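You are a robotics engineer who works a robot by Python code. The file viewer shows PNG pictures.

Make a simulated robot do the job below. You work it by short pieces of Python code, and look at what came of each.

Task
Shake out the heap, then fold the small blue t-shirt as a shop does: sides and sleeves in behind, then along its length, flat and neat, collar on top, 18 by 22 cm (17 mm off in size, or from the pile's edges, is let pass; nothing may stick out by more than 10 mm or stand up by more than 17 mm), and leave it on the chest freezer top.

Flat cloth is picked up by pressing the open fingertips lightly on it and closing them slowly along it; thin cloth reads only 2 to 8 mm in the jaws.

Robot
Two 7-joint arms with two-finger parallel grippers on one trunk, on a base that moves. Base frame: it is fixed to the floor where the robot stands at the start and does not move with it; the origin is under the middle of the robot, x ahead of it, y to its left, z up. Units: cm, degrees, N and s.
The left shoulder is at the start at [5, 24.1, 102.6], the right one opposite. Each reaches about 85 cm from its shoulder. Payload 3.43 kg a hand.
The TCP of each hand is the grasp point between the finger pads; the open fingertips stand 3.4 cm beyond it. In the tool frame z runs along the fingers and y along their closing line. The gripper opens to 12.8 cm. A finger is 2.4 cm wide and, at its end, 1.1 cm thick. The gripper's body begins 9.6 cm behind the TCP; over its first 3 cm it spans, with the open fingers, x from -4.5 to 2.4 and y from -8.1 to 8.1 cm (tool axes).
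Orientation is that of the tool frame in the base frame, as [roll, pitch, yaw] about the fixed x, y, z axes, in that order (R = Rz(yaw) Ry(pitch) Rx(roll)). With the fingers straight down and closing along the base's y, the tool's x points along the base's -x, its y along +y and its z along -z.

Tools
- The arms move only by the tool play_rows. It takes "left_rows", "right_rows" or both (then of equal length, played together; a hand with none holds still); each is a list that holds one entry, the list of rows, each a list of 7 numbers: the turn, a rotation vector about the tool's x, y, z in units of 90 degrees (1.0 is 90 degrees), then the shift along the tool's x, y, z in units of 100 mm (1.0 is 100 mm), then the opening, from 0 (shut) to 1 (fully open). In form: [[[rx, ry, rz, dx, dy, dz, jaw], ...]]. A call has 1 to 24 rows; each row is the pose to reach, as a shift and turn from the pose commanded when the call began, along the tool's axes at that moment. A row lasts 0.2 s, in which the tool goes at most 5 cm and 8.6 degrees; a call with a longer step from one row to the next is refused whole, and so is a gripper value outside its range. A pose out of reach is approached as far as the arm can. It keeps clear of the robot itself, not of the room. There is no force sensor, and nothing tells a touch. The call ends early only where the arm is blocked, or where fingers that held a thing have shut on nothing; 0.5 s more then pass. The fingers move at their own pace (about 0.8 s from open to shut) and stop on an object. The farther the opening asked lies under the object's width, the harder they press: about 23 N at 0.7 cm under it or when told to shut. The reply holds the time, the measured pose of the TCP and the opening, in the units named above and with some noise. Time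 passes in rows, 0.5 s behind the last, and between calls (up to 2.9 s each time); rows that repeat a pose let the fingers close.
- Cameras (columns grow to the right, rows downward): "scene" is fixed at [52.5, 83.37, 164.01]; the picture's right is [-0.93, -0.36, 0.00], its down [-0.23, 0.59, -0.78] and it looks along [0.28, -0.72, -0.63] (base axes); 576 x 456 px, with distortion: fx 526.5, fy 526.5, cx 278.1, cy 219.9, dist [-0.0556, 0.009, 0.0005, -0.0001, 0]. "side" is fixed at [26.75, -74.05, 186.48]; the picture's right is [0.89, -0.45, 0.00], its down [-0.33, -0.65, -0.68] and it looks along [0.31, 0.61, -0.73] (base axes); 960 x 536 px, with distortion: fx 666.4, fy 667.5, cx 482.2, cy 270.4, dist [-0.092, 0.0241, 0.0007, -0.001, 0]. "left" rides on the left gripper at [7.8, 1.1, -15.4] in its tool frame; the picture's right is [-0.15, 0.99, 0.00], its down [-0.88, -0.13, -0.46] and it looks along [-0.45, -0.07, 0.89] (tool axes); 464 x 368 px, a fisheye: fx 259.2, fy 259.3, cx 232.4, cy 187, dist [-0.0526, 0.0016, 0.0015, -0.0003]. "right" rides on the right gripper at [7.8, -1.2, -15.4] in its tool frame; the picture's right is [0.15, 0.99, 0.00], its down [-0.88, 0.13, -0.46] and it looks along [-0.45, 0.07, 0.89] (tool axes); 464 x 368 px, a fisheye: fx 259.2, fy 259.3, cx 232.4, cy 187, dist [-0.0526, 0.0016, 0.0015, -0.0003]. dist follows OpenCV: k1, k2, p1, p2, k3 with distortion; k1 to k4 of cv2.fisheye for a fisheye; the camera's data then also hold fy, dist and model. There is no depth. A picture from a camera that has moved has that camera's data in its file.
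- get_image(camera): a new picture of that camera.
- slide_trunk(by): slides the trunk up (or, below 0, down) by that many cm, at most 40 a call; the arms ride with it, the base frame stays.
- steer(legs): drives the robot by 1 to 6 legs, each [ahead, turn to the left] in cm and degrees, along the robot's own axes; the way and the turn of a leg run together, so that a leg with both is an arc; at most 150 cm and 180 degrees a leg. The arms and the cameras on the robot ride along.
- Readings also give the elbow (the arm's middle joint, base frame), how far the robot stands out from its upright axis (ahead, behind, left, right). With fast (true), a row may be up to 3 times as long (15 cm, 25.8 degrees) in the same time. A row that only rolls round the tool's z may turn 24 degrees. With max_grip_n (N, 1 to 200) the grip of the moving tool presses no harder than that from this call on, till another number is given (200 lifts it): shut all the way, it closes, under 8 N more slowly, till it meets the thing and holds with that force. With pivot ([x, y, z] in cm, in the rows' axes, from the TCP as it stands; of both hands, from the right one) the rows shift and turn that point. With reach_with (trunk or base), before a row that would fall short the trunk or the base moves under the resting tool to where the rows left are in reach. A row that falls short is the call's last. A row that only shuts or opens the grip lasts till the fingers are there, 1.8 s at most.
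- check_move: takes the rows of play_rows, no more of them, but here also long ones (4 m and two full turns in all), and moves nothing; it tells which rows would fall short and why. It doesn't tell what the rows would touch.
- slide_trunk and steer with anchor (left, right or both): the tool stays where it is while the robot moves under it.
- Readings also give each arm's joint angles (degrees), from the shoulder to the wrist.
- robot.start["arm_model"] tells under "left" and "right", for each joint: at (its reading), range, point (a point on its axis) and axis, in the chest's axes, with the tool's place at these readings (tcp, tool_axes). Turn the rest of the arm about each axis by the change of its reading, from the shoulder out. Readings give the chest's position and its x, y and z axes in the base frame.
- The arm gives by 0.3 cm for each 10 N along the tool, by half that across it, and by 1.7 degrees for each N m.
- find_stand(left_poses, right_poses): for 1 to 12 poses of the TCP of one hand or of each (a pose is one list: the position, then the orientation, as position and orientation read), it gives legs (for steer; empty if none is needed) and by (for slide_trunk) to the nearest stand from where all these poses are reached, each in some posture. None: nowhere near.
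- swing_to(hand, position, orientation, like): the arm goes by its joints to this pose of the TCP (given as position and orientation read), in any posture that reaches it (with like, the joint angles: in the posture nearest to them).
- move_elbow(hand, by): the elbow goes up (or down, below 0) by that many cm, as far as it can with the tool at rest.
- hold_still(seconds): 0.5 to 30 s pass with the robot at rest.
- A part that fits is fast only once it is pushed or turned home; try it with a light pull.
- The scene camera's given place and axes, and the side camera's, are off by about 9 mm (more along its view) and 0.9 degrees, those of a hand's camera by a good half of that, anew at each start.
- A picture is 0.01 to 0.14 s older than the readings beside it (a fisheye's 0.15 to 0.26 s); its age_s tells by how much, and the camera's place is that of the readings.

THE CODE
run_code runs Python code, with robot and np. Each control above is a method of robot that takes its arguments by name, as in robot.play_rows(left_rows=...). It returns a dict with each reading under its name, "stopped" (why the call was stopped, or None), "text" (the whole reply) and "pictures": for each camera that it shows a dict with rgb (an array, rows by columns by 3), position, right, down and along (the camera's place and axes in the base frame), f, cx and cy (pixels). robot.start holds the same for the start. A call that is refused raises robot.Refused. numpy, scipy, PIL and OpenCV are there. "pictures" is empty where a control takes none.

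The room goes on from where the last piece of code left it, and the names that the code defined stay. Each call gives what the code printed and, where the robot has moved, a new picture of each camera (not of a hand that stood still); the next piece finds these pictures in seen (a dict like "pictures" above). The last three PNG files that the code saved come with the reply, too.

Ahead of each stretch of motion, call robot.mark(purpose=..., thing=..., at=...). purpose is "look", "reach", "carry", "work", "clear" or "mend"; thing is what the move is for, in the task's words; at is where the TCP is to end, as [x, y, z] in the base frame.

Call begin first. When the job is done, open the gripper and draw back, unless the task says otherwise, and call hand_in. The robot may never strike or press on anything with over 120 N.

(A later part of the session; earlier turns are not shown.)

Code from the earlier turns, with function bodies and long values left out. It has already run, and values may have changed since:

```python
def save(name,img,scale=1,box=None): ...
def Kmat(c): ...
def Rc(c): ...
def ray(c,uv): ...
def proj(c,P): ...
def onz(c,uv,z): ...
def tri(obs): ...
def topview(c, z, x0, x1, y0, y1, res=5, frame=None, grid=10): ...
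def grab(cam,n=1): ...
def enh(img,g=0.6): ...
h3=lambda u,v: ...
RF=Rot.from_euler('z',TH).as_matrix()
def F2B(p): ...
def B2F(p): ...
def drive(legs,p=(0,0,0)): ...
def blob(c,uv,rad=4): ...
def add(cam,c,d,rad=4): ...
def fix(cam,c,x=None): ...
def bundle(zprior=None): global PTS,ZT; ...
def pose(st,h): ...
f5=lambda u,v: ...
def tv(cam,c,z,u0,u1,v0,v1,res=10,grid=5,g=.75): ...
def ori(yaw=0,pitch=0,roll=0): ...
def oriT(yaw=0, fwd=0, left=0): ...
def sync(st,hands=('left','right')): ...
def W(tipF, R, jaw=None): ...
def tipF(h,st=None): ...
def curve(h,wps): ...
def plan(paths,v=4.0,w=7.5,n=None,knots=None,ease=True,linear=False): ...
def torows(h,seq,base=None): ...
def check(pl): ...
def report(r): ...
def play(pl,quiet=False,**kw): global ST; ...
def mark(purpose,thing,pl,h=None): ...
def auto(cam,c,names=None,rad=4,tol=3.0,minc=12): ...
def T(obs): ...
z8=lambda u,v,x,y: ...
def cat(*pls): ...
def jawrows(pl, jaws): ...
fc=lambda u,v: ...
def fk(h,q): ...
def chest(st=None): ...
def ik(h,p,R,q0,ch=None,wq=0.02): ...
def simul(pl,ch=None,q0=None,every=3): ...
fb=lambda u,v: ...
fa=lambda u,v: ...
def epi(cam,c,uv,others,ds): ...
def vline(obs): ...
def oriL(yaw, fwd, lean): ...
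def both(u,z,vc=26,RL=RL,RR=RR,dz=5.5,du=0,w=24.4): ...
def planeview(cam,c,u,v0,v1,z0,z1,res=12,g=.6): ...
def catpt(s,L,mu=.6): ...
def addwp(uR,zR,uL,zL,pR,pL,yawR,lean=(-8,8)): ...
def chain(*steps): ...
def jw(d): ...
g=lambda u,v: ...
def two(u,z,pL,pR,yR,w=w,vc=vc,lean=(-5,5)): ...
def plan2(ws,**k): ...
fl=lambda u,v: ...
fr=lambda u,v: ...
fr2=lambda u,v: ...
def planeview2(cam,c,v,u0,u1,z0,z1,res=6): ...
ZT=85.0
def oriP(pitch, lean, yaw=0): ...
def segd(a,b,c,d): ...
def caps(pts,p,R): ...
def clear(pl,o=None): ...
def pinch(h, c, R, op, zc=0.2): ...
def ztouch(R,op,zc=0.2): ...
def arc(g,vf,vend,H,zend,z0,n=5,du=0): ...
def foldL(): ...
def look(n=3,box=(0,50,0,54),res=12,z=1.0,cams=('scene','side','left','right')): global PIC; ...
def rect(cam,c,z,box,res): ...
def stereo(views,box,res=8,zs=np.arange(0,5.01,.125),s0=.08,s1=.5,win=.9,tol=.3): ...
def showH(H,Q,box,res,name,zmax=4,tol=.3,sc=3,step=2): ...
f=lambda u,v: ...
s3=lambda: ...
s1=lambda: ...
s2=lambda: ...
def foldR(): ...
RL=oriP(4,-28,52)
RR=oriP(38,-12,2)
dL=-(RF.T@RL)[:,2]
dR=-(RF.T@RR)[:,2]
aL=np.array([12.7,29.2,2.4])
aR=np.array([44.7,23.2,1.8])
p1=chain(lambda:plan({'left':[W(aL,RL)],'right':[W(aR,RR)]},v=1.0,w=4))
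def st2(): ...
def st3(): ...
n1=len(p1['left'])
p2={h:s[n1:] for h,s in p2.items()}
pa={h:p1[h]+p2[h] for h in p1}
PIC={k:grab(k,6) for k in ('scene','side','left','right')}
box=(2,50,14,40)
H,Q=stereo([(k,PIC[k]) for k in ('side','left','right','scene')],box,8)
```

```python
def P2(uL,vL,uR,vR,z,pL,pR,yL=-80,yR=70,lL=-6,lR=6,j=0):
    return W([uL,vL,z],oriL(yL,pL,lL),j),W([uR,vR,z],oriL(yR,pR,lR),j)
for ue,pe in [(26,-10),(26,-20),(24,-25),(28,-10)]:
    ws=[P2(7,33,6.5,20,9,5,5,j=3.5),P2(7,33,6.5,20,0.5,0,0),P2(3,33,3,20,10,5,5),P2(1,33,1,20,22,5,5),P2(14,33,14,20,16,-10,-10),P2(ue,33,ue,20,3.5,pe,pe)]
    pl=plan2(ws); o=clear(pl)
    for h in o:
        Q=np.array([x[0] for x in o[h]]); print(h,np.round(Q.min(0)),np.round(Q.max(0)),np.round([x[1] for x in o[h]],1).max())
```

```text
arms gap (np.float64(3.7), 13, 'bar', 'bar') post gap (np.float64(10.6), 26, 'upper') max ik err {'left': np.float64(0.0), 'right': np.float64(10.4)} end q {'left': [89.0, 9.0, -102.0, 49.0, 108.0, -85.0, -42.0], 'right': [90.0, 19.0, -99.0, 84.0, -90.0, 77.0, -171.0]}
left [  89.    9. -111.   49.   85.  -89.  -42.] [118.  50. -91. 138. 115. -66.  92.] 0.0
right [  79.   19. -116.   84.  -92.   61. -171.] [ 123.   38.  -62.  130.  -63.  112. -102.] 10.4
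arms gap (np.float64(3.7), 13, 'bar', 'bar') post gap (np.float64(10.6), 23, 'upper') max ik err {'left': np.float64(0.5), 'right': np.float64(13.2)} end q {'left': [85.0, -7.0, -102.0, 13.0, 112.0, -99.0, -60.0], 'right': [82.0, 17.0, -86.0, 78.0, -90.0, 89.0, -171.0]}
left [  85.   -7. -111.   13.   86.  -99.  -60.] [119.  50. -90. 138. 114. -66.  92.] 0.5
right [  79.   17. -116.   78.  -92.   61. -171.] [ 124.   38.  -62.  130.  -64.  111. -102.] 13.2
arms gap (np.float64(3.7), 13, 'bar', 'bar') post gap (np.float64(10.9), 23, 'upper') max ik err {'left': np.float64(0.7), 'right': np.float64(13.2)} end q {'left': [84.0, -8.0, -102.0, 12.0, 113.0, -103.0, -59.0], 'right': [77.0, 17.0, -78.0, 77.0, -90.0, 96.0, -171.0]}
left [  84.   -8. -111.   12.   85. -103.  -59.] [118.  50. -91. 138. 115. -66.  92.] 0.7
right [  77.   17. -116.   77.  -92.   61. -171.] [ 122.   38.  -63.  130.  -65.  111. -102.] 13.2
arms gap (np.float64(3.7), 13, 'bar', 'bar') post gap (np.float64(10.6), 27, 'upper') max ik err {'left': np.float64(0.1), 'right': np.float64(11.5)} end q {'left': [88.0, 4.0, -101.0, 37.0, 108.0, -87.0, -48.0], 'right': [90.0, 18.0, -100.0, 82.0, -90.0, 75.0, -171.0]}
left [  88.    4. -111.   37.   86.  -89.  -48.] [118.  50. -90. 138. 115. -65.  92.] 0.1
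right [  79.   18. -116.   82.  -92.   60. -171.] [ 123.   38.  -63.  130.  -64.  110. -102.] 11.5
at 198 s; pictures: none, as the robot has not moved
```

```python
def P2(uL,vL,uR,vR,z,pL,pR,yL=-90,yR=-90,lL=-10,lR=14,j=0):
    return W([uL,vL,z],oriL(yL,pL,lL),j),W([uR,vR,z],oriL(yR,pR,lR),j)
for ue,pe in [(26,-10),(26,-18),(24,-22),(28,-10)]:
    ws=[P2(7,33,6.5,20,9,5,5,j=3.5),P2(7,33,6.5,20,0.5,0,0),P2(3,33,3,20,10,5,5),P2(1,33,1,20,22,5,5),P2(14,33,14,20,16,-10,-10),P2(ue,33,ue,20,3.5,pe,pe)]
    pl=plan2(ws); o=clear(pl)
    for h in o:
        Q=np.array([x[0] for x in o[h]]); print(h,np.round(Q.min(0)),np.round(Q.max(0)),np.round([x[1] for x in o[h]],1).max())
```

```text
arms gap (np.float64(4.1), 13, 'wrist', 'cam') post gap (np.float64(10.6), 28, 'fore') max ik err {'left': np.float64(0.0), 'right': np.float64(0.0)} end q {'left': [89.0, 12.0, -101.0, 51.0, 110.0, -82.0, -53.0], 'right': [90.0, 14.0, -104.0, 54.0, -64.0, 77.0, -52.0]}
left [  89.   12. -110.   51.   85.  -86.  -53.] [118.  50. -90. 138. 116. -63.  92.] 0.0
right [  90.   14. -117.   54.  -95.   54.  -95.] [123.  39. -96. 134. -60.  79.   7.] 0.0
arms gap (np.float64(4.1), 13, 'wrist', 'cam') post gap (np.float64(10.7), 27, 'fore') max ik err {'left': np.float64(0.1), 'right': np.float64(0.1)} end q {'left': [86.0, 1.0, -100.0, 27.0, 114.0, -94.0, -64.0], 'right': [87.0, 4.0, -103.0, 32.0, -59.0, 89.0, -61.0]}
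left [  86.    1. -110.   27.   85.  -94.  -64.] [118.  50. -90. 138. 115. -63.  92.] 0.1
right [  87.    4. -117.   32.  -95.   54.  -95.] [124.  39. -96. 134. -59.  89.   6.] 0.1
arms gap (np.float64(4.1), 13, 'wrist', 'cam') post gap (np.float64(10.7), 27, 'fore') max ik err {'left': np.float64(0.1), 'right': np.float64(0.1)} end q {'left': [85.0, 2.0, -100.0, 29.0, 116.0, -96.0, -63.0], 'right': [86.0, 5.0, -103.0, 34.0, -58.0, 92.0, -60.0]}
left [  85.    2. -110.   29.   85.  -96.  -63.] [118.  50. -91. 138. 116. -63.  92.] 0.1
right [  86.    5. -117.   34.  -95.   54.  -95.] [123.  39. -97. 134. -58.  92.   7.] 0.1
arms gap (np.float64(4.2), 30, 'wrist', 'cam') post gap (np.float64(10.7), 27, 'fore') max ik err {'left': np.float64(0.1), 'right': np.float64(0.0)} end q {'left': [88.0, 7.0, -100.0, 40.0, 110.0, -85.0, -59.0], 'right': [89.0, 9.0, -104.0, 43.0, -63.0, 80.0, -57.0]}
left [  88.    7. -111.   40.   85.  -86.  -59.] [118.  50. -90. 138. 116. -63.  92.] 0.1
right [  89.    9. -117.   43.  -95.   53.  -95.] [123.  39. -96. 134. -61.  80.   6.] 0.0
at 198 s; pictures: none, as the robot has not moved
```

```python
pl=plan({'left':[W([7.5,33.5,7.5],oriL(-100,3,-8),3.5)],'right':[W([6.5,19.0,8],oriL(-90,3,14),3.5)]},v=4,w=8)
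clear(pl); r=check(pl)
if 'every row' in r['text']:
    mark('reach','t-shirt: shoulder corners',pl,'left'); play(pl)
    PIC={k:grab(k,5) for k in ('scene','side','left','right')}
    save('l.png',enh(PIC['left']['rgb'],.7),2.2)
    save('r.png',enh(PIC['right']['rgb'],.7),2.2)
    save('t.png',np.hstack([tv(k,PIC[k],ZT+1.2,0,22,15,39,22,grid=2,g=.6) for k in ('left','right')]))
```

```text
arms gap (np.float64(5.2), 14, 'wrist', 'cam') post gap (np.float64(13.9), 0, 'fore') max ik err {'left': np.float64(0.0), 'right': np.float64(0.0)} end q {'left': [103.0, 36.0, -107.0, 122.0, 92.0, -69.0, -16.0], 'right': [109.0, 37.0, -113.0, 126.0, -86.0, 58.0, -4.0]}
15 rows: every row is in reach
left tip [ 7.52 33.5   7.46] cmd [ 7.5 33.5  7.5] jaw 3.56 q [103.0, 35.6, -107.0, 122.2, 91.7, -68.3, -16.0] elbow [  0.83  66.05 126.  ]
right tip [ 6.46 19.04  7.96] cmd [ 6.5 19.   8. ] jaw 3.38 q [109.1, 36.9, -113.5, 125.8, -86.2, 57.6, -3.9] elbow [  1.07 -15.83 128.3 ]
t 201.8 stopped None chest [-29.31  24.99 120.63]
at 202 s; pictures: scene, right, left, side, l.png, r.png, t.png
```

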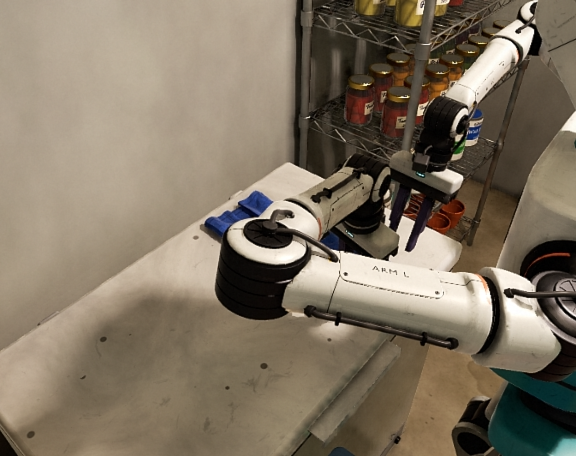

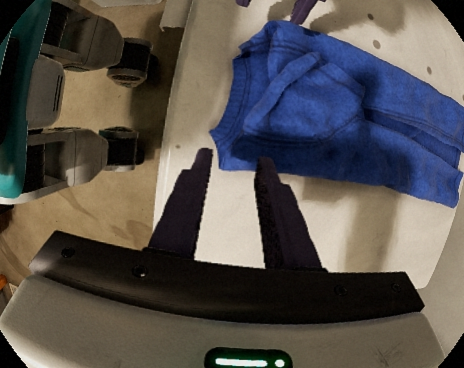

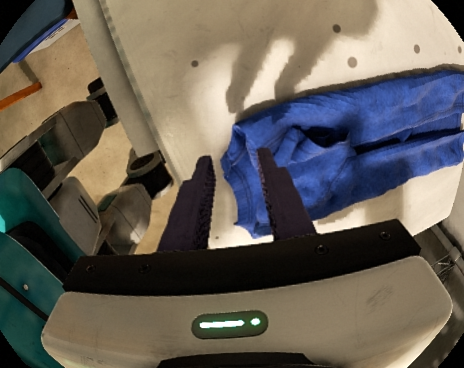

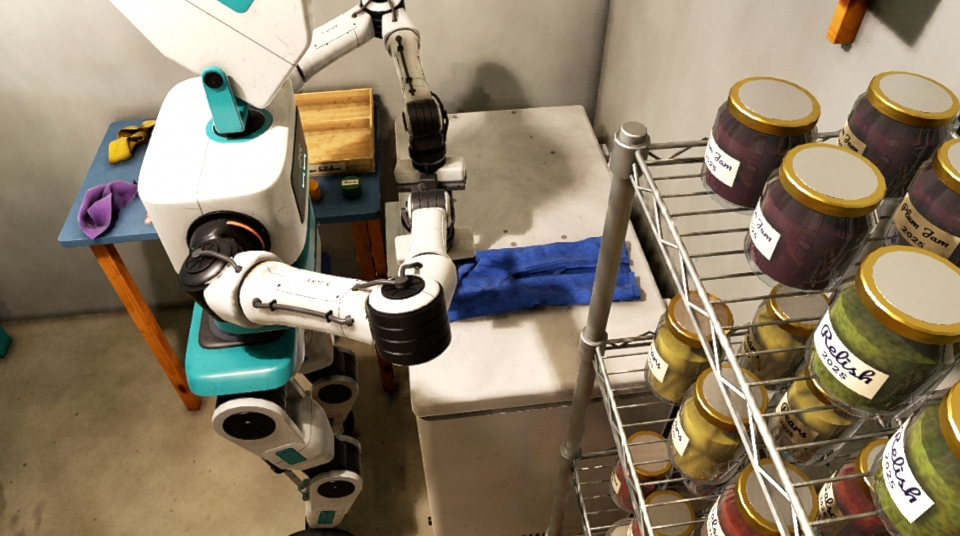

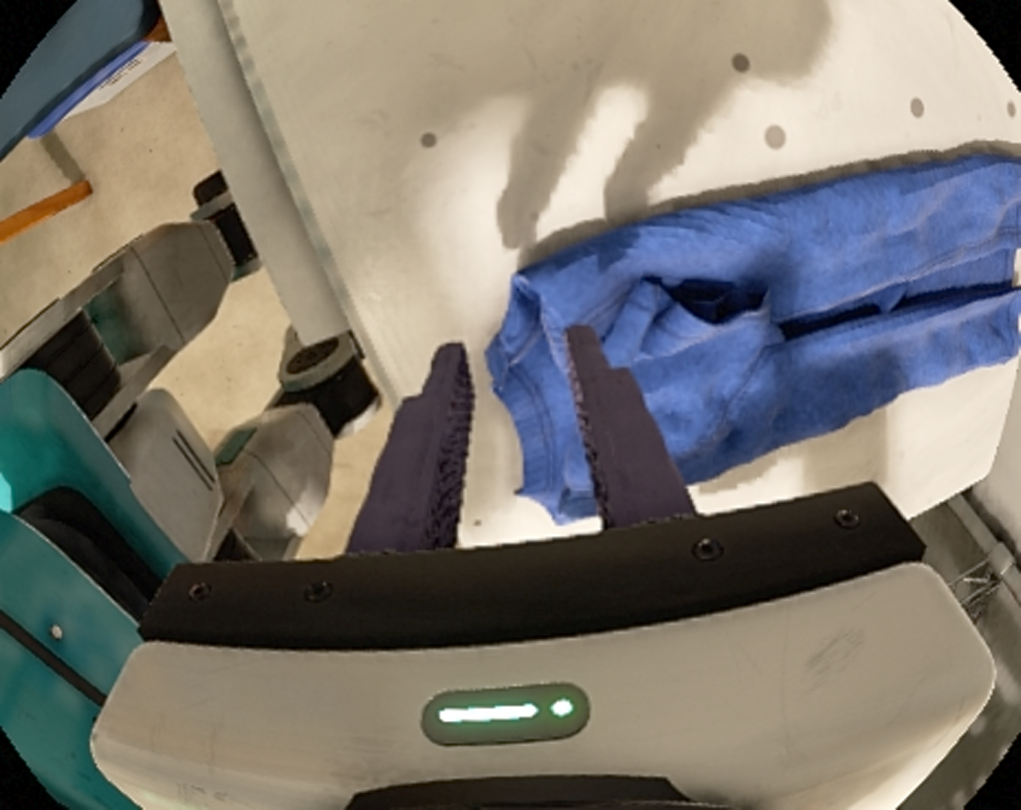

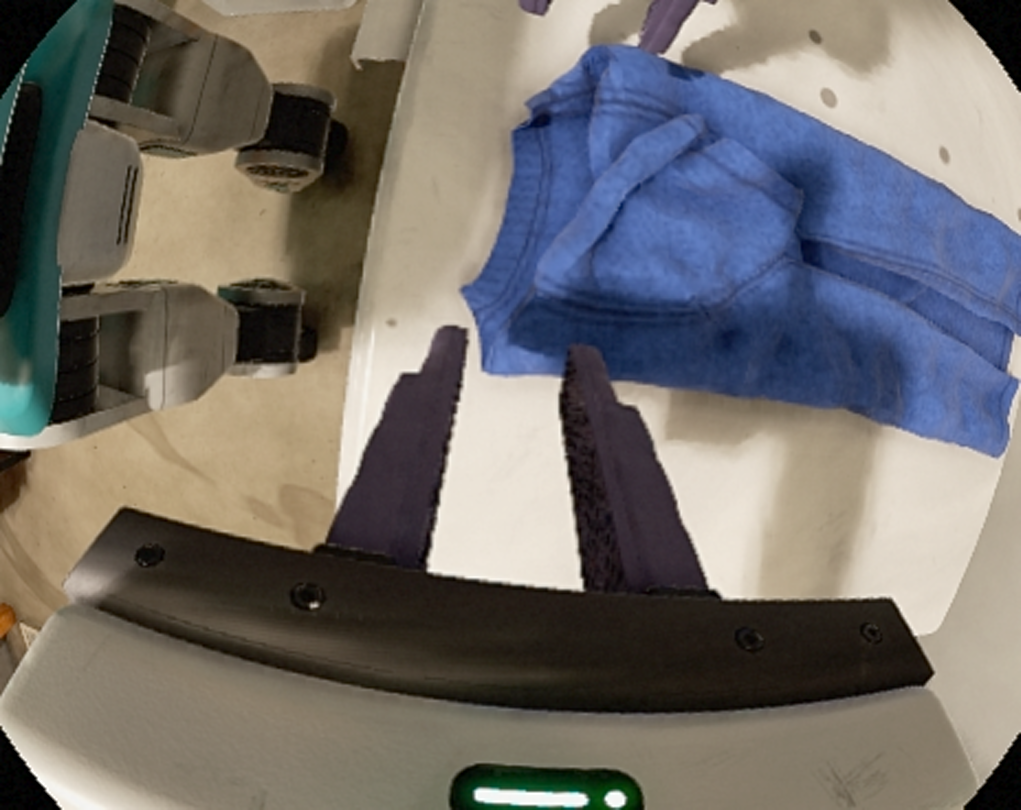

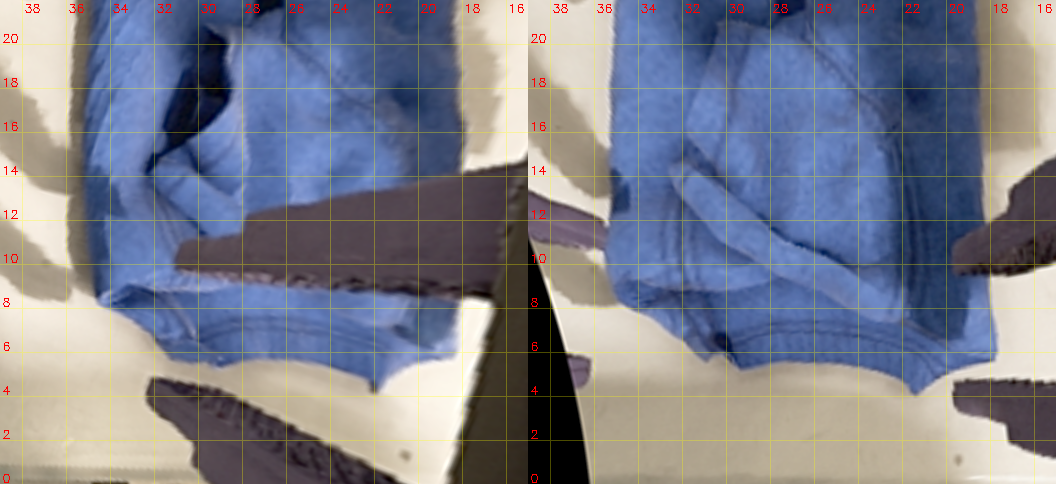

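```python
box=(2,26,15,38)
H,Q=stereo([(k,PIC[k]) for k in ('left','right')],box,10,win=.6)
showH(H,Q,box,10,'h.png',sc=4,step=1.5)
save('l.png',enh(PIC['left']['rgb'],.6),7,(210,95,360,200))
save('r.png',enh(PIC['right']['rgb'],.6),6,(205,10,375,180))
```

```text
at 202 s; pictures: h.png, l.png, r.png
```

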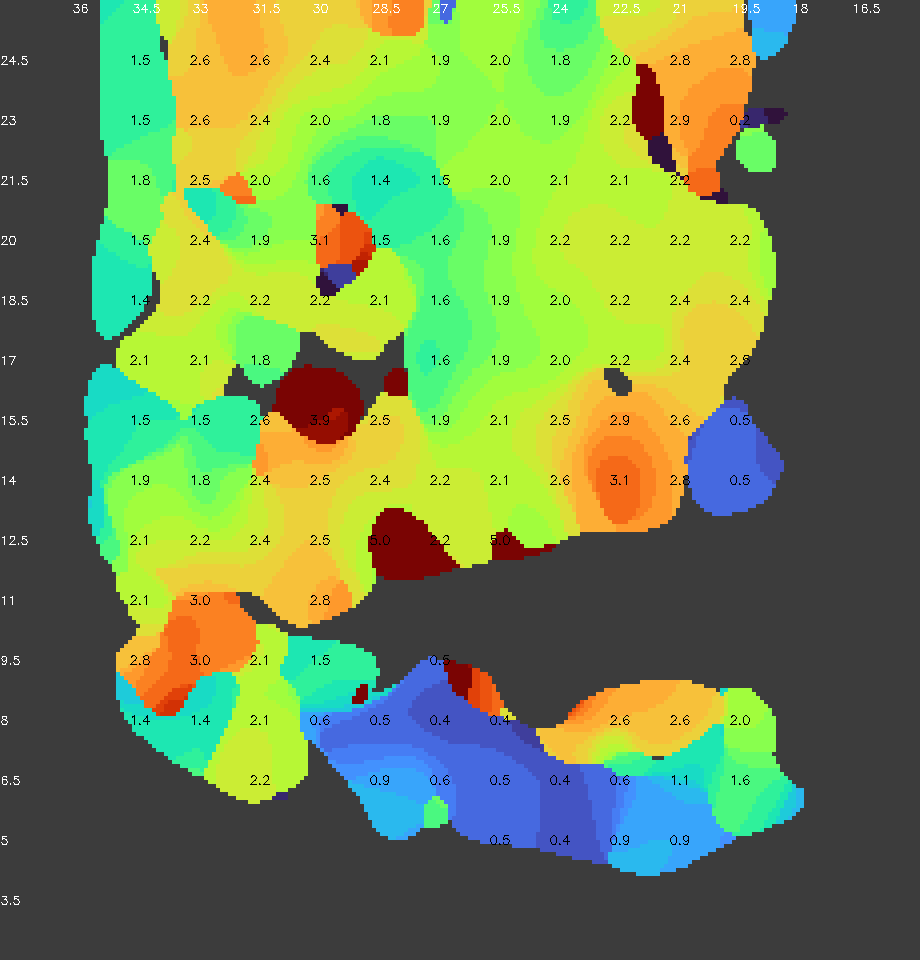

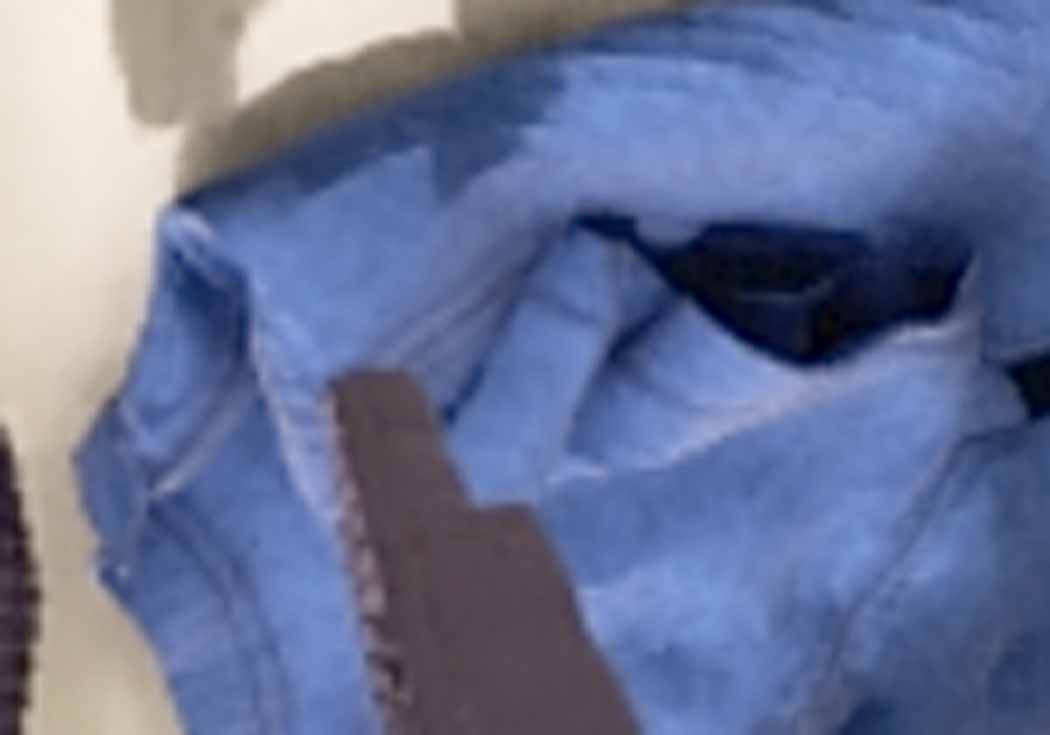

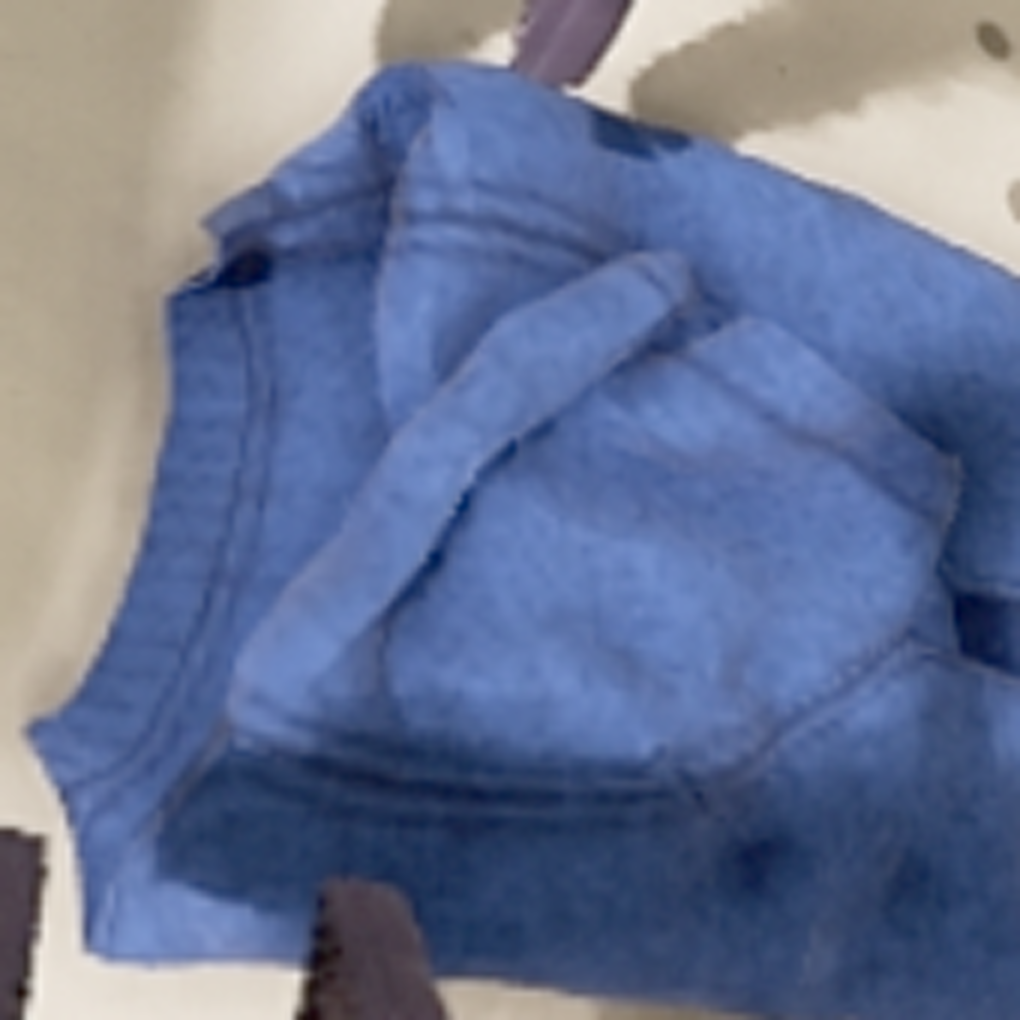

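```python
save('t.png',np.vstack([np.hstack([tv(k,PIC[k],ZT+z,38,50,15,39,20,grid=2,g=.6) for k in ('scene','side')]) for z in (0.4,1.6)]+[np.hstack([tv(k,PIC[k],ZT+z,38,50,15,39,20,grid=2,g=.6) for k in ('left','right')]) for z in (0.4,1.6)]))
save('t2.png',np.vstack([np.hstack([tv(k,PIC[k],ZT+z,2,13,15,39,22,grid=1,g=.6) for k in ('left','right')]) for z in (0.5,1.3,2.2)]))
```

```text
at 202 s; pictures: t.png, t2.png
```

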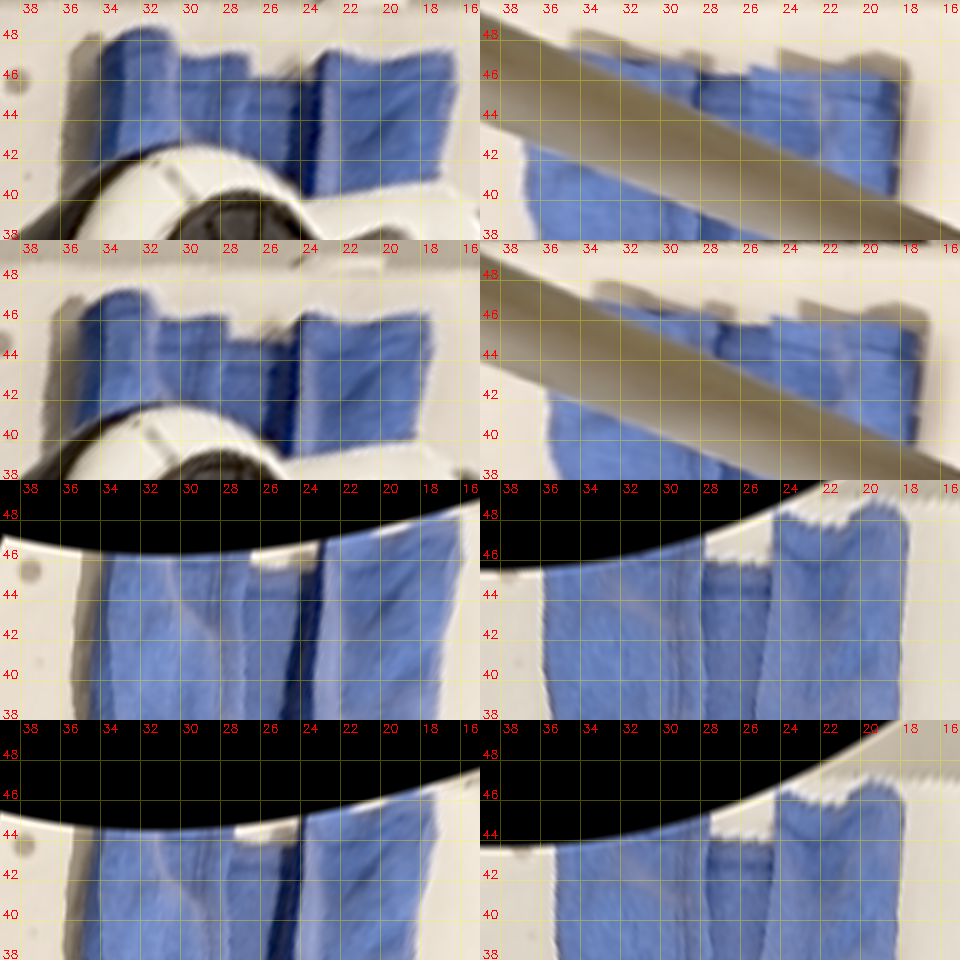

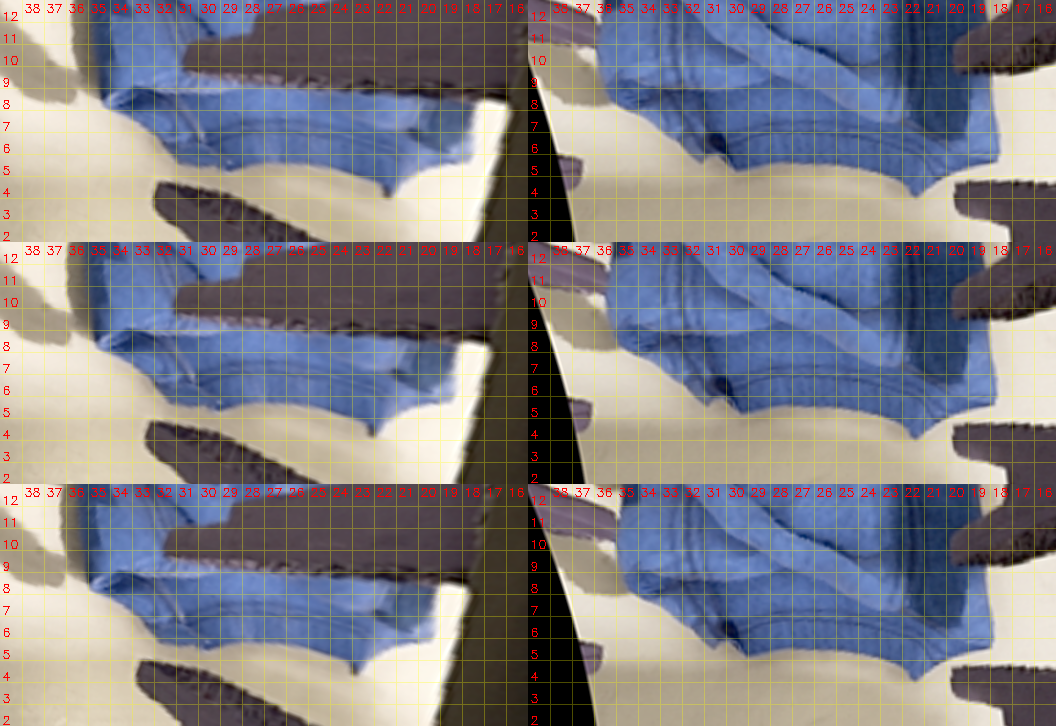

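```python
def Fw(F,yaw,p=6,op=3.5):
    c=np.array([-np.sin(np.radians(yaw)),np.cos(np.radians(yaw)),0]); 
    return W(np.array(F,float)-c*(op/2+.55),oriP(p,0,yaw),op)
pa=plan({'left':[Fw([7.7,30.1,3.6],-122),Fw([7.7,29.9,1.05],-125)]},v=2.0,w=7)
def sb(): return plan({'left':[Fw([7.2,31.5,1.0],-125),Fw([5.4,32.9,0.9],-122),Fw([3.4,33.6,0.9],-118)]},v=1.0,w=5)
def sc_(): return plan({'left':[Fw([3.6,33.7,3.2],-114),W([6.5,33.8,6.0],oriP(8,0,-103),3.6)]},v=2.5,w=7)
pall=chain(lambda:pa,sb,sc_); clear(pall); r=check(pall)
if 'every row' in r['text']:
    mark('reach','t-shirt: left shoulder edge',pa); play(pa,quiet=True)
    p=chain(sb,sc_); mark('work','t-shirt: smooth the left shoulder edge',p); play(p)
    PIC={k:grab(k,5) for k in ('scene','side','left','right')}
    save('l.png',enh(PIC['left']['rgb'],.6),5,(170,80,370,260))
    save('r.png',enh(PIC['right']['rgb'],.6),5.5,(190,0,375,185))
    save('t.png',np.vstack([np.hstack([tv(k,PIC[k],ZT+z,0,16,15,39,22,grid=1,g=.6) for k in ('left','right')]) for z in (0.6,1.8)]))
```

```text
arms gap (np.float64(2.9), 3, 'wrist', 'cam') post gap (np.float64(14.3), 0, 'upper') max ik err {'left': np.float64(0.0), 'right': np.float64(0.0)} end q {'left': [100.0, 36.0, -107.0, 119.0, 95.0, -69.0, -22.0], 'right': [109.0, 37.0, -114.0, 126.0, -86.0, 58.0, -4.0]}
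19 rows: every row is in reach
left tip [ 6.53 33.79  5.98] cmd [ 6.5 33.8  6. ] jaw 3.56 q [101.0, 35.3, -107.6, 119.6, 95.2, -68.5, -22.1] elbow [  1.08  65.92 125.  ]
right tip [ 6.5  19.05  8.03] cmd [ 6.5 19.   8. ] jaw 3.38 q [109.2, 36.9, -113.4, 125.8, -86.0, 57.7, -4.0] elbow [  1.07 -15.83 128.3 ]
t 206.6 stopped None chest [-29.32  24.98 120.55]
at 207 s; pictures: scene, left, side, l.png, r.png, t.png
```

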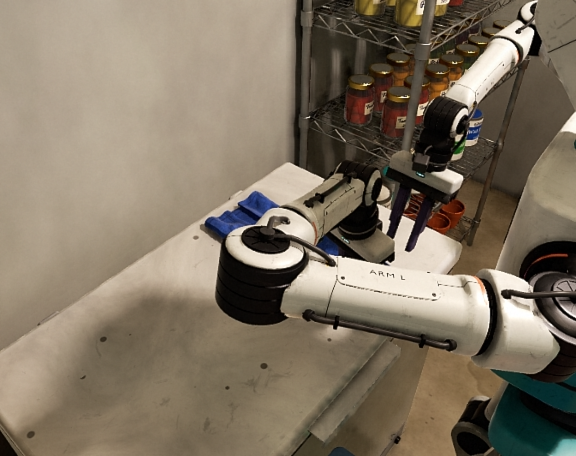

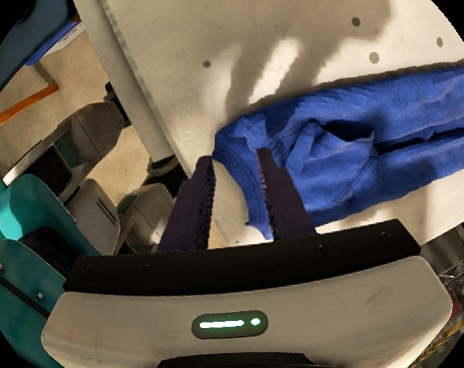

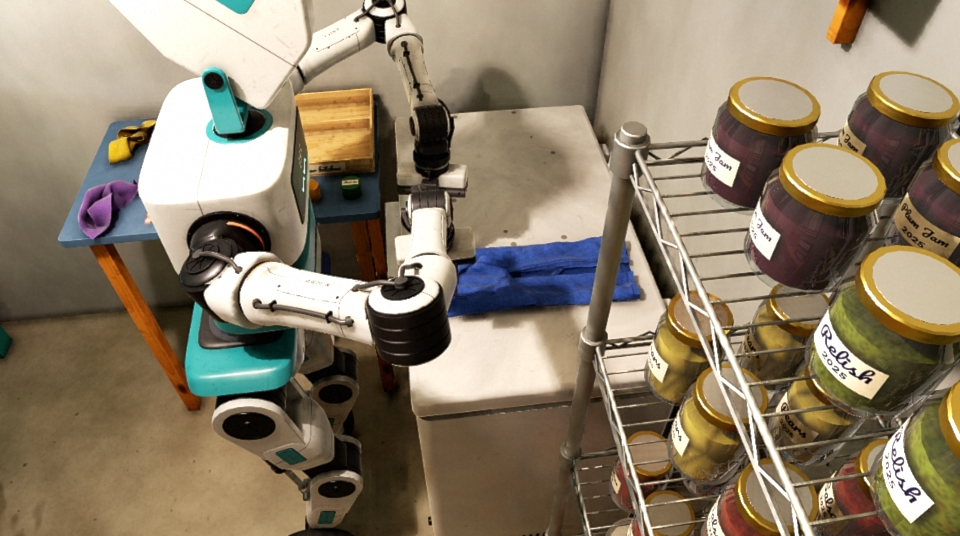

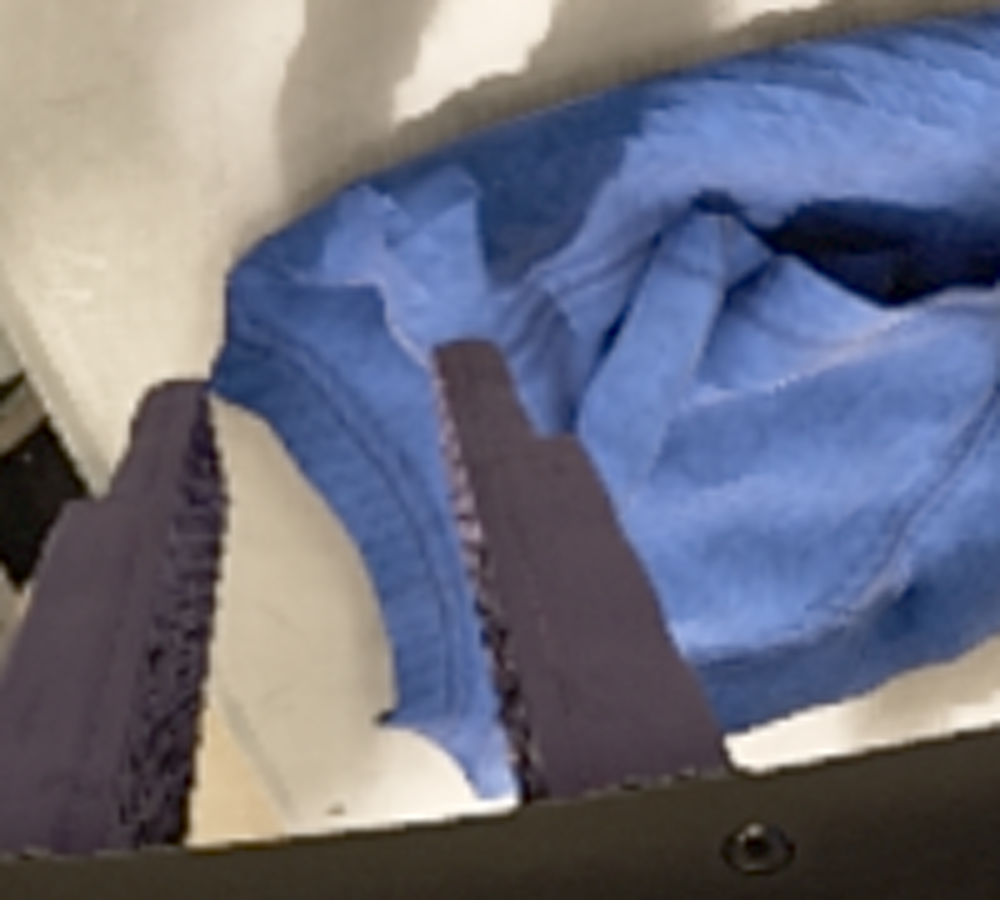

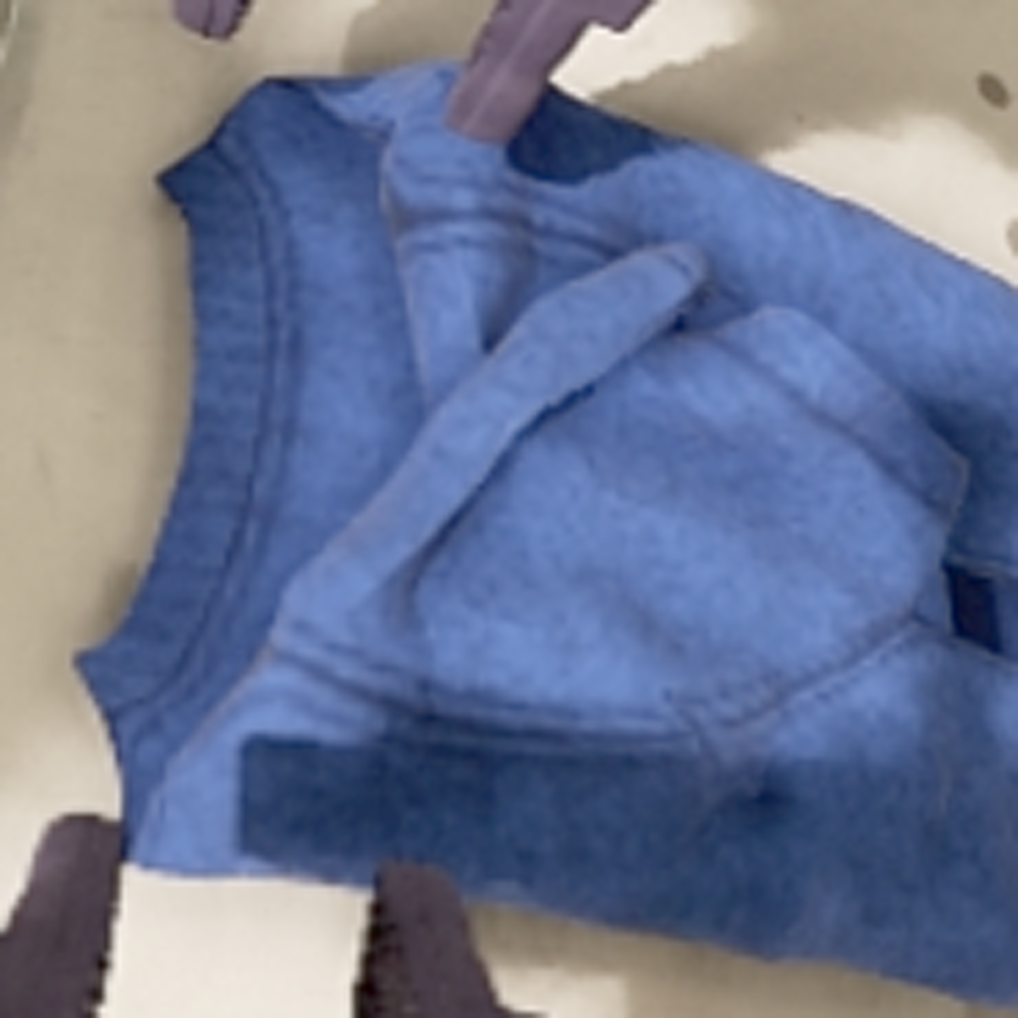

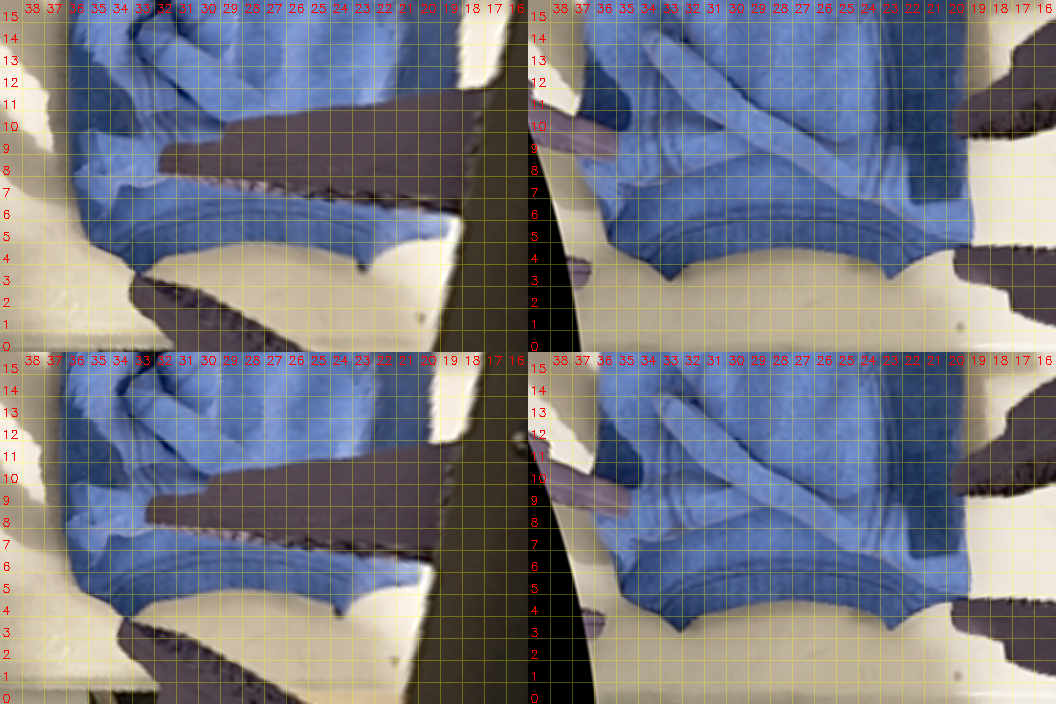

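```python
RL=oriL(-90,4,-7); RR=oriL(-90,4,9)
cL=(6.05,35.45); cR=(6.0,20.25); oL,oR=4.3,3.9
pa=plan({'left':[W([cL[0],cL[1]+.2,3.0],RL,oL),W([*cL,ztouch(RL,oL,.15)],RL,oL)],'right':[W([cR[0],cR[1]-.3,3.2],RR,oR),W([*cR,ztouch(RR,oR,.15)],RR,oR)]},v=2.0,w=7)
def pin():
    a=pinch('left',cL,RL,oL-.6,.15); b=pinch('right',cR,RR,oR-.55,.15); n=max(len(a),len(b))
    return {'left':a+[a[-1]]*(n-len(a)),'right':b+[b[-1]]*(n-len(b))}
def lift(): return plan({'left':[W([5.2,35.5,5],oriL(-90,4,-9),0)],'right':[W([5.2,20.1,5],oriL(-90,4,11),0)]},v=2.0)
pall=chain(lambda:pa,pin,lift); clear(pall); r=check(pall)
if 'every row' in r['text']:
    p=chain(lambda:pa,pin); mark('reach','t-shirt: shoulder corners',p,'left'); play(p)
    p=lift(); mark('work','t-shirt: fold along its length',p,'left'); play(p)
    PIC={k:grab(k,4) for k in ('scene','side','left','right')}
    save('l.png',enh(PIC['left']['rgb'],.6),4.2,(150,60,390,270))
    save('r.png',enh(PIC['right']['rgb'],.6),4.2,(150,0,390,230))
    save('s.png',enh(PIC['side']['rgb'],.7),4,(400,200,660,350))
```

```text
arms gap (np.float64(3.6), 10, 'wrist', 'cam') post gap (np.float64(11.2), 10, 'upper') max ik err {'left': np.float64(0.0), 'right': np.float64(0.0)} end q {'left': [101.0, 41.0, -110.0, 129.0, 85.0, -66.0, -3.0], 'right': [107.0, 31.0, -116.0, 127.0, -94.0, 57.0, 5.0]}
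15 rows: every row is in reach
left tip [ 6.08 35.42  0.41] cmd [ 6.05 35.45  0.36] jaw 0.38 q [95.7, 37.4, -113.7, 124.8, 78.0, -63.5, -1.8] elbow [  0.75  66.87 122.2 ]
right tip [ 6.03 20.29  0.57] cmd [ 6.   20.25  0.4 ] jaw 0.38 q [102.4, 26.6, -120.1, 122.5, -99.7, 54.7, 7.6] elbow [  4.26 -11.01 125.6 ]
t 219.9 stopped None chest [-29.34  24.98 120.48]
left tip [ 5.19 35.54  4.96] cmd [ 5.2 35.5  5. ] jaw 0.36 q [101.1, 40.6, -110.7, 129.0, 84.5, -65.5, -2.7] elbow [ -0.47  68.24 124.8 ]
right tip [ 5.17 20.15  4.99] cmd [ 5.2 20.1  5. ] jaw 0.38 q [106.9, 30.5, -116.2, 126.5, -93.5, 56.8, 5.3] elbow [  2.99 -12.83 127.8 ]
t 221.3 stopped None chest [-29.3   24.97 120.66]
at 222 s; pictures: scene, right, left, side, l.png, r.png, s.png
```

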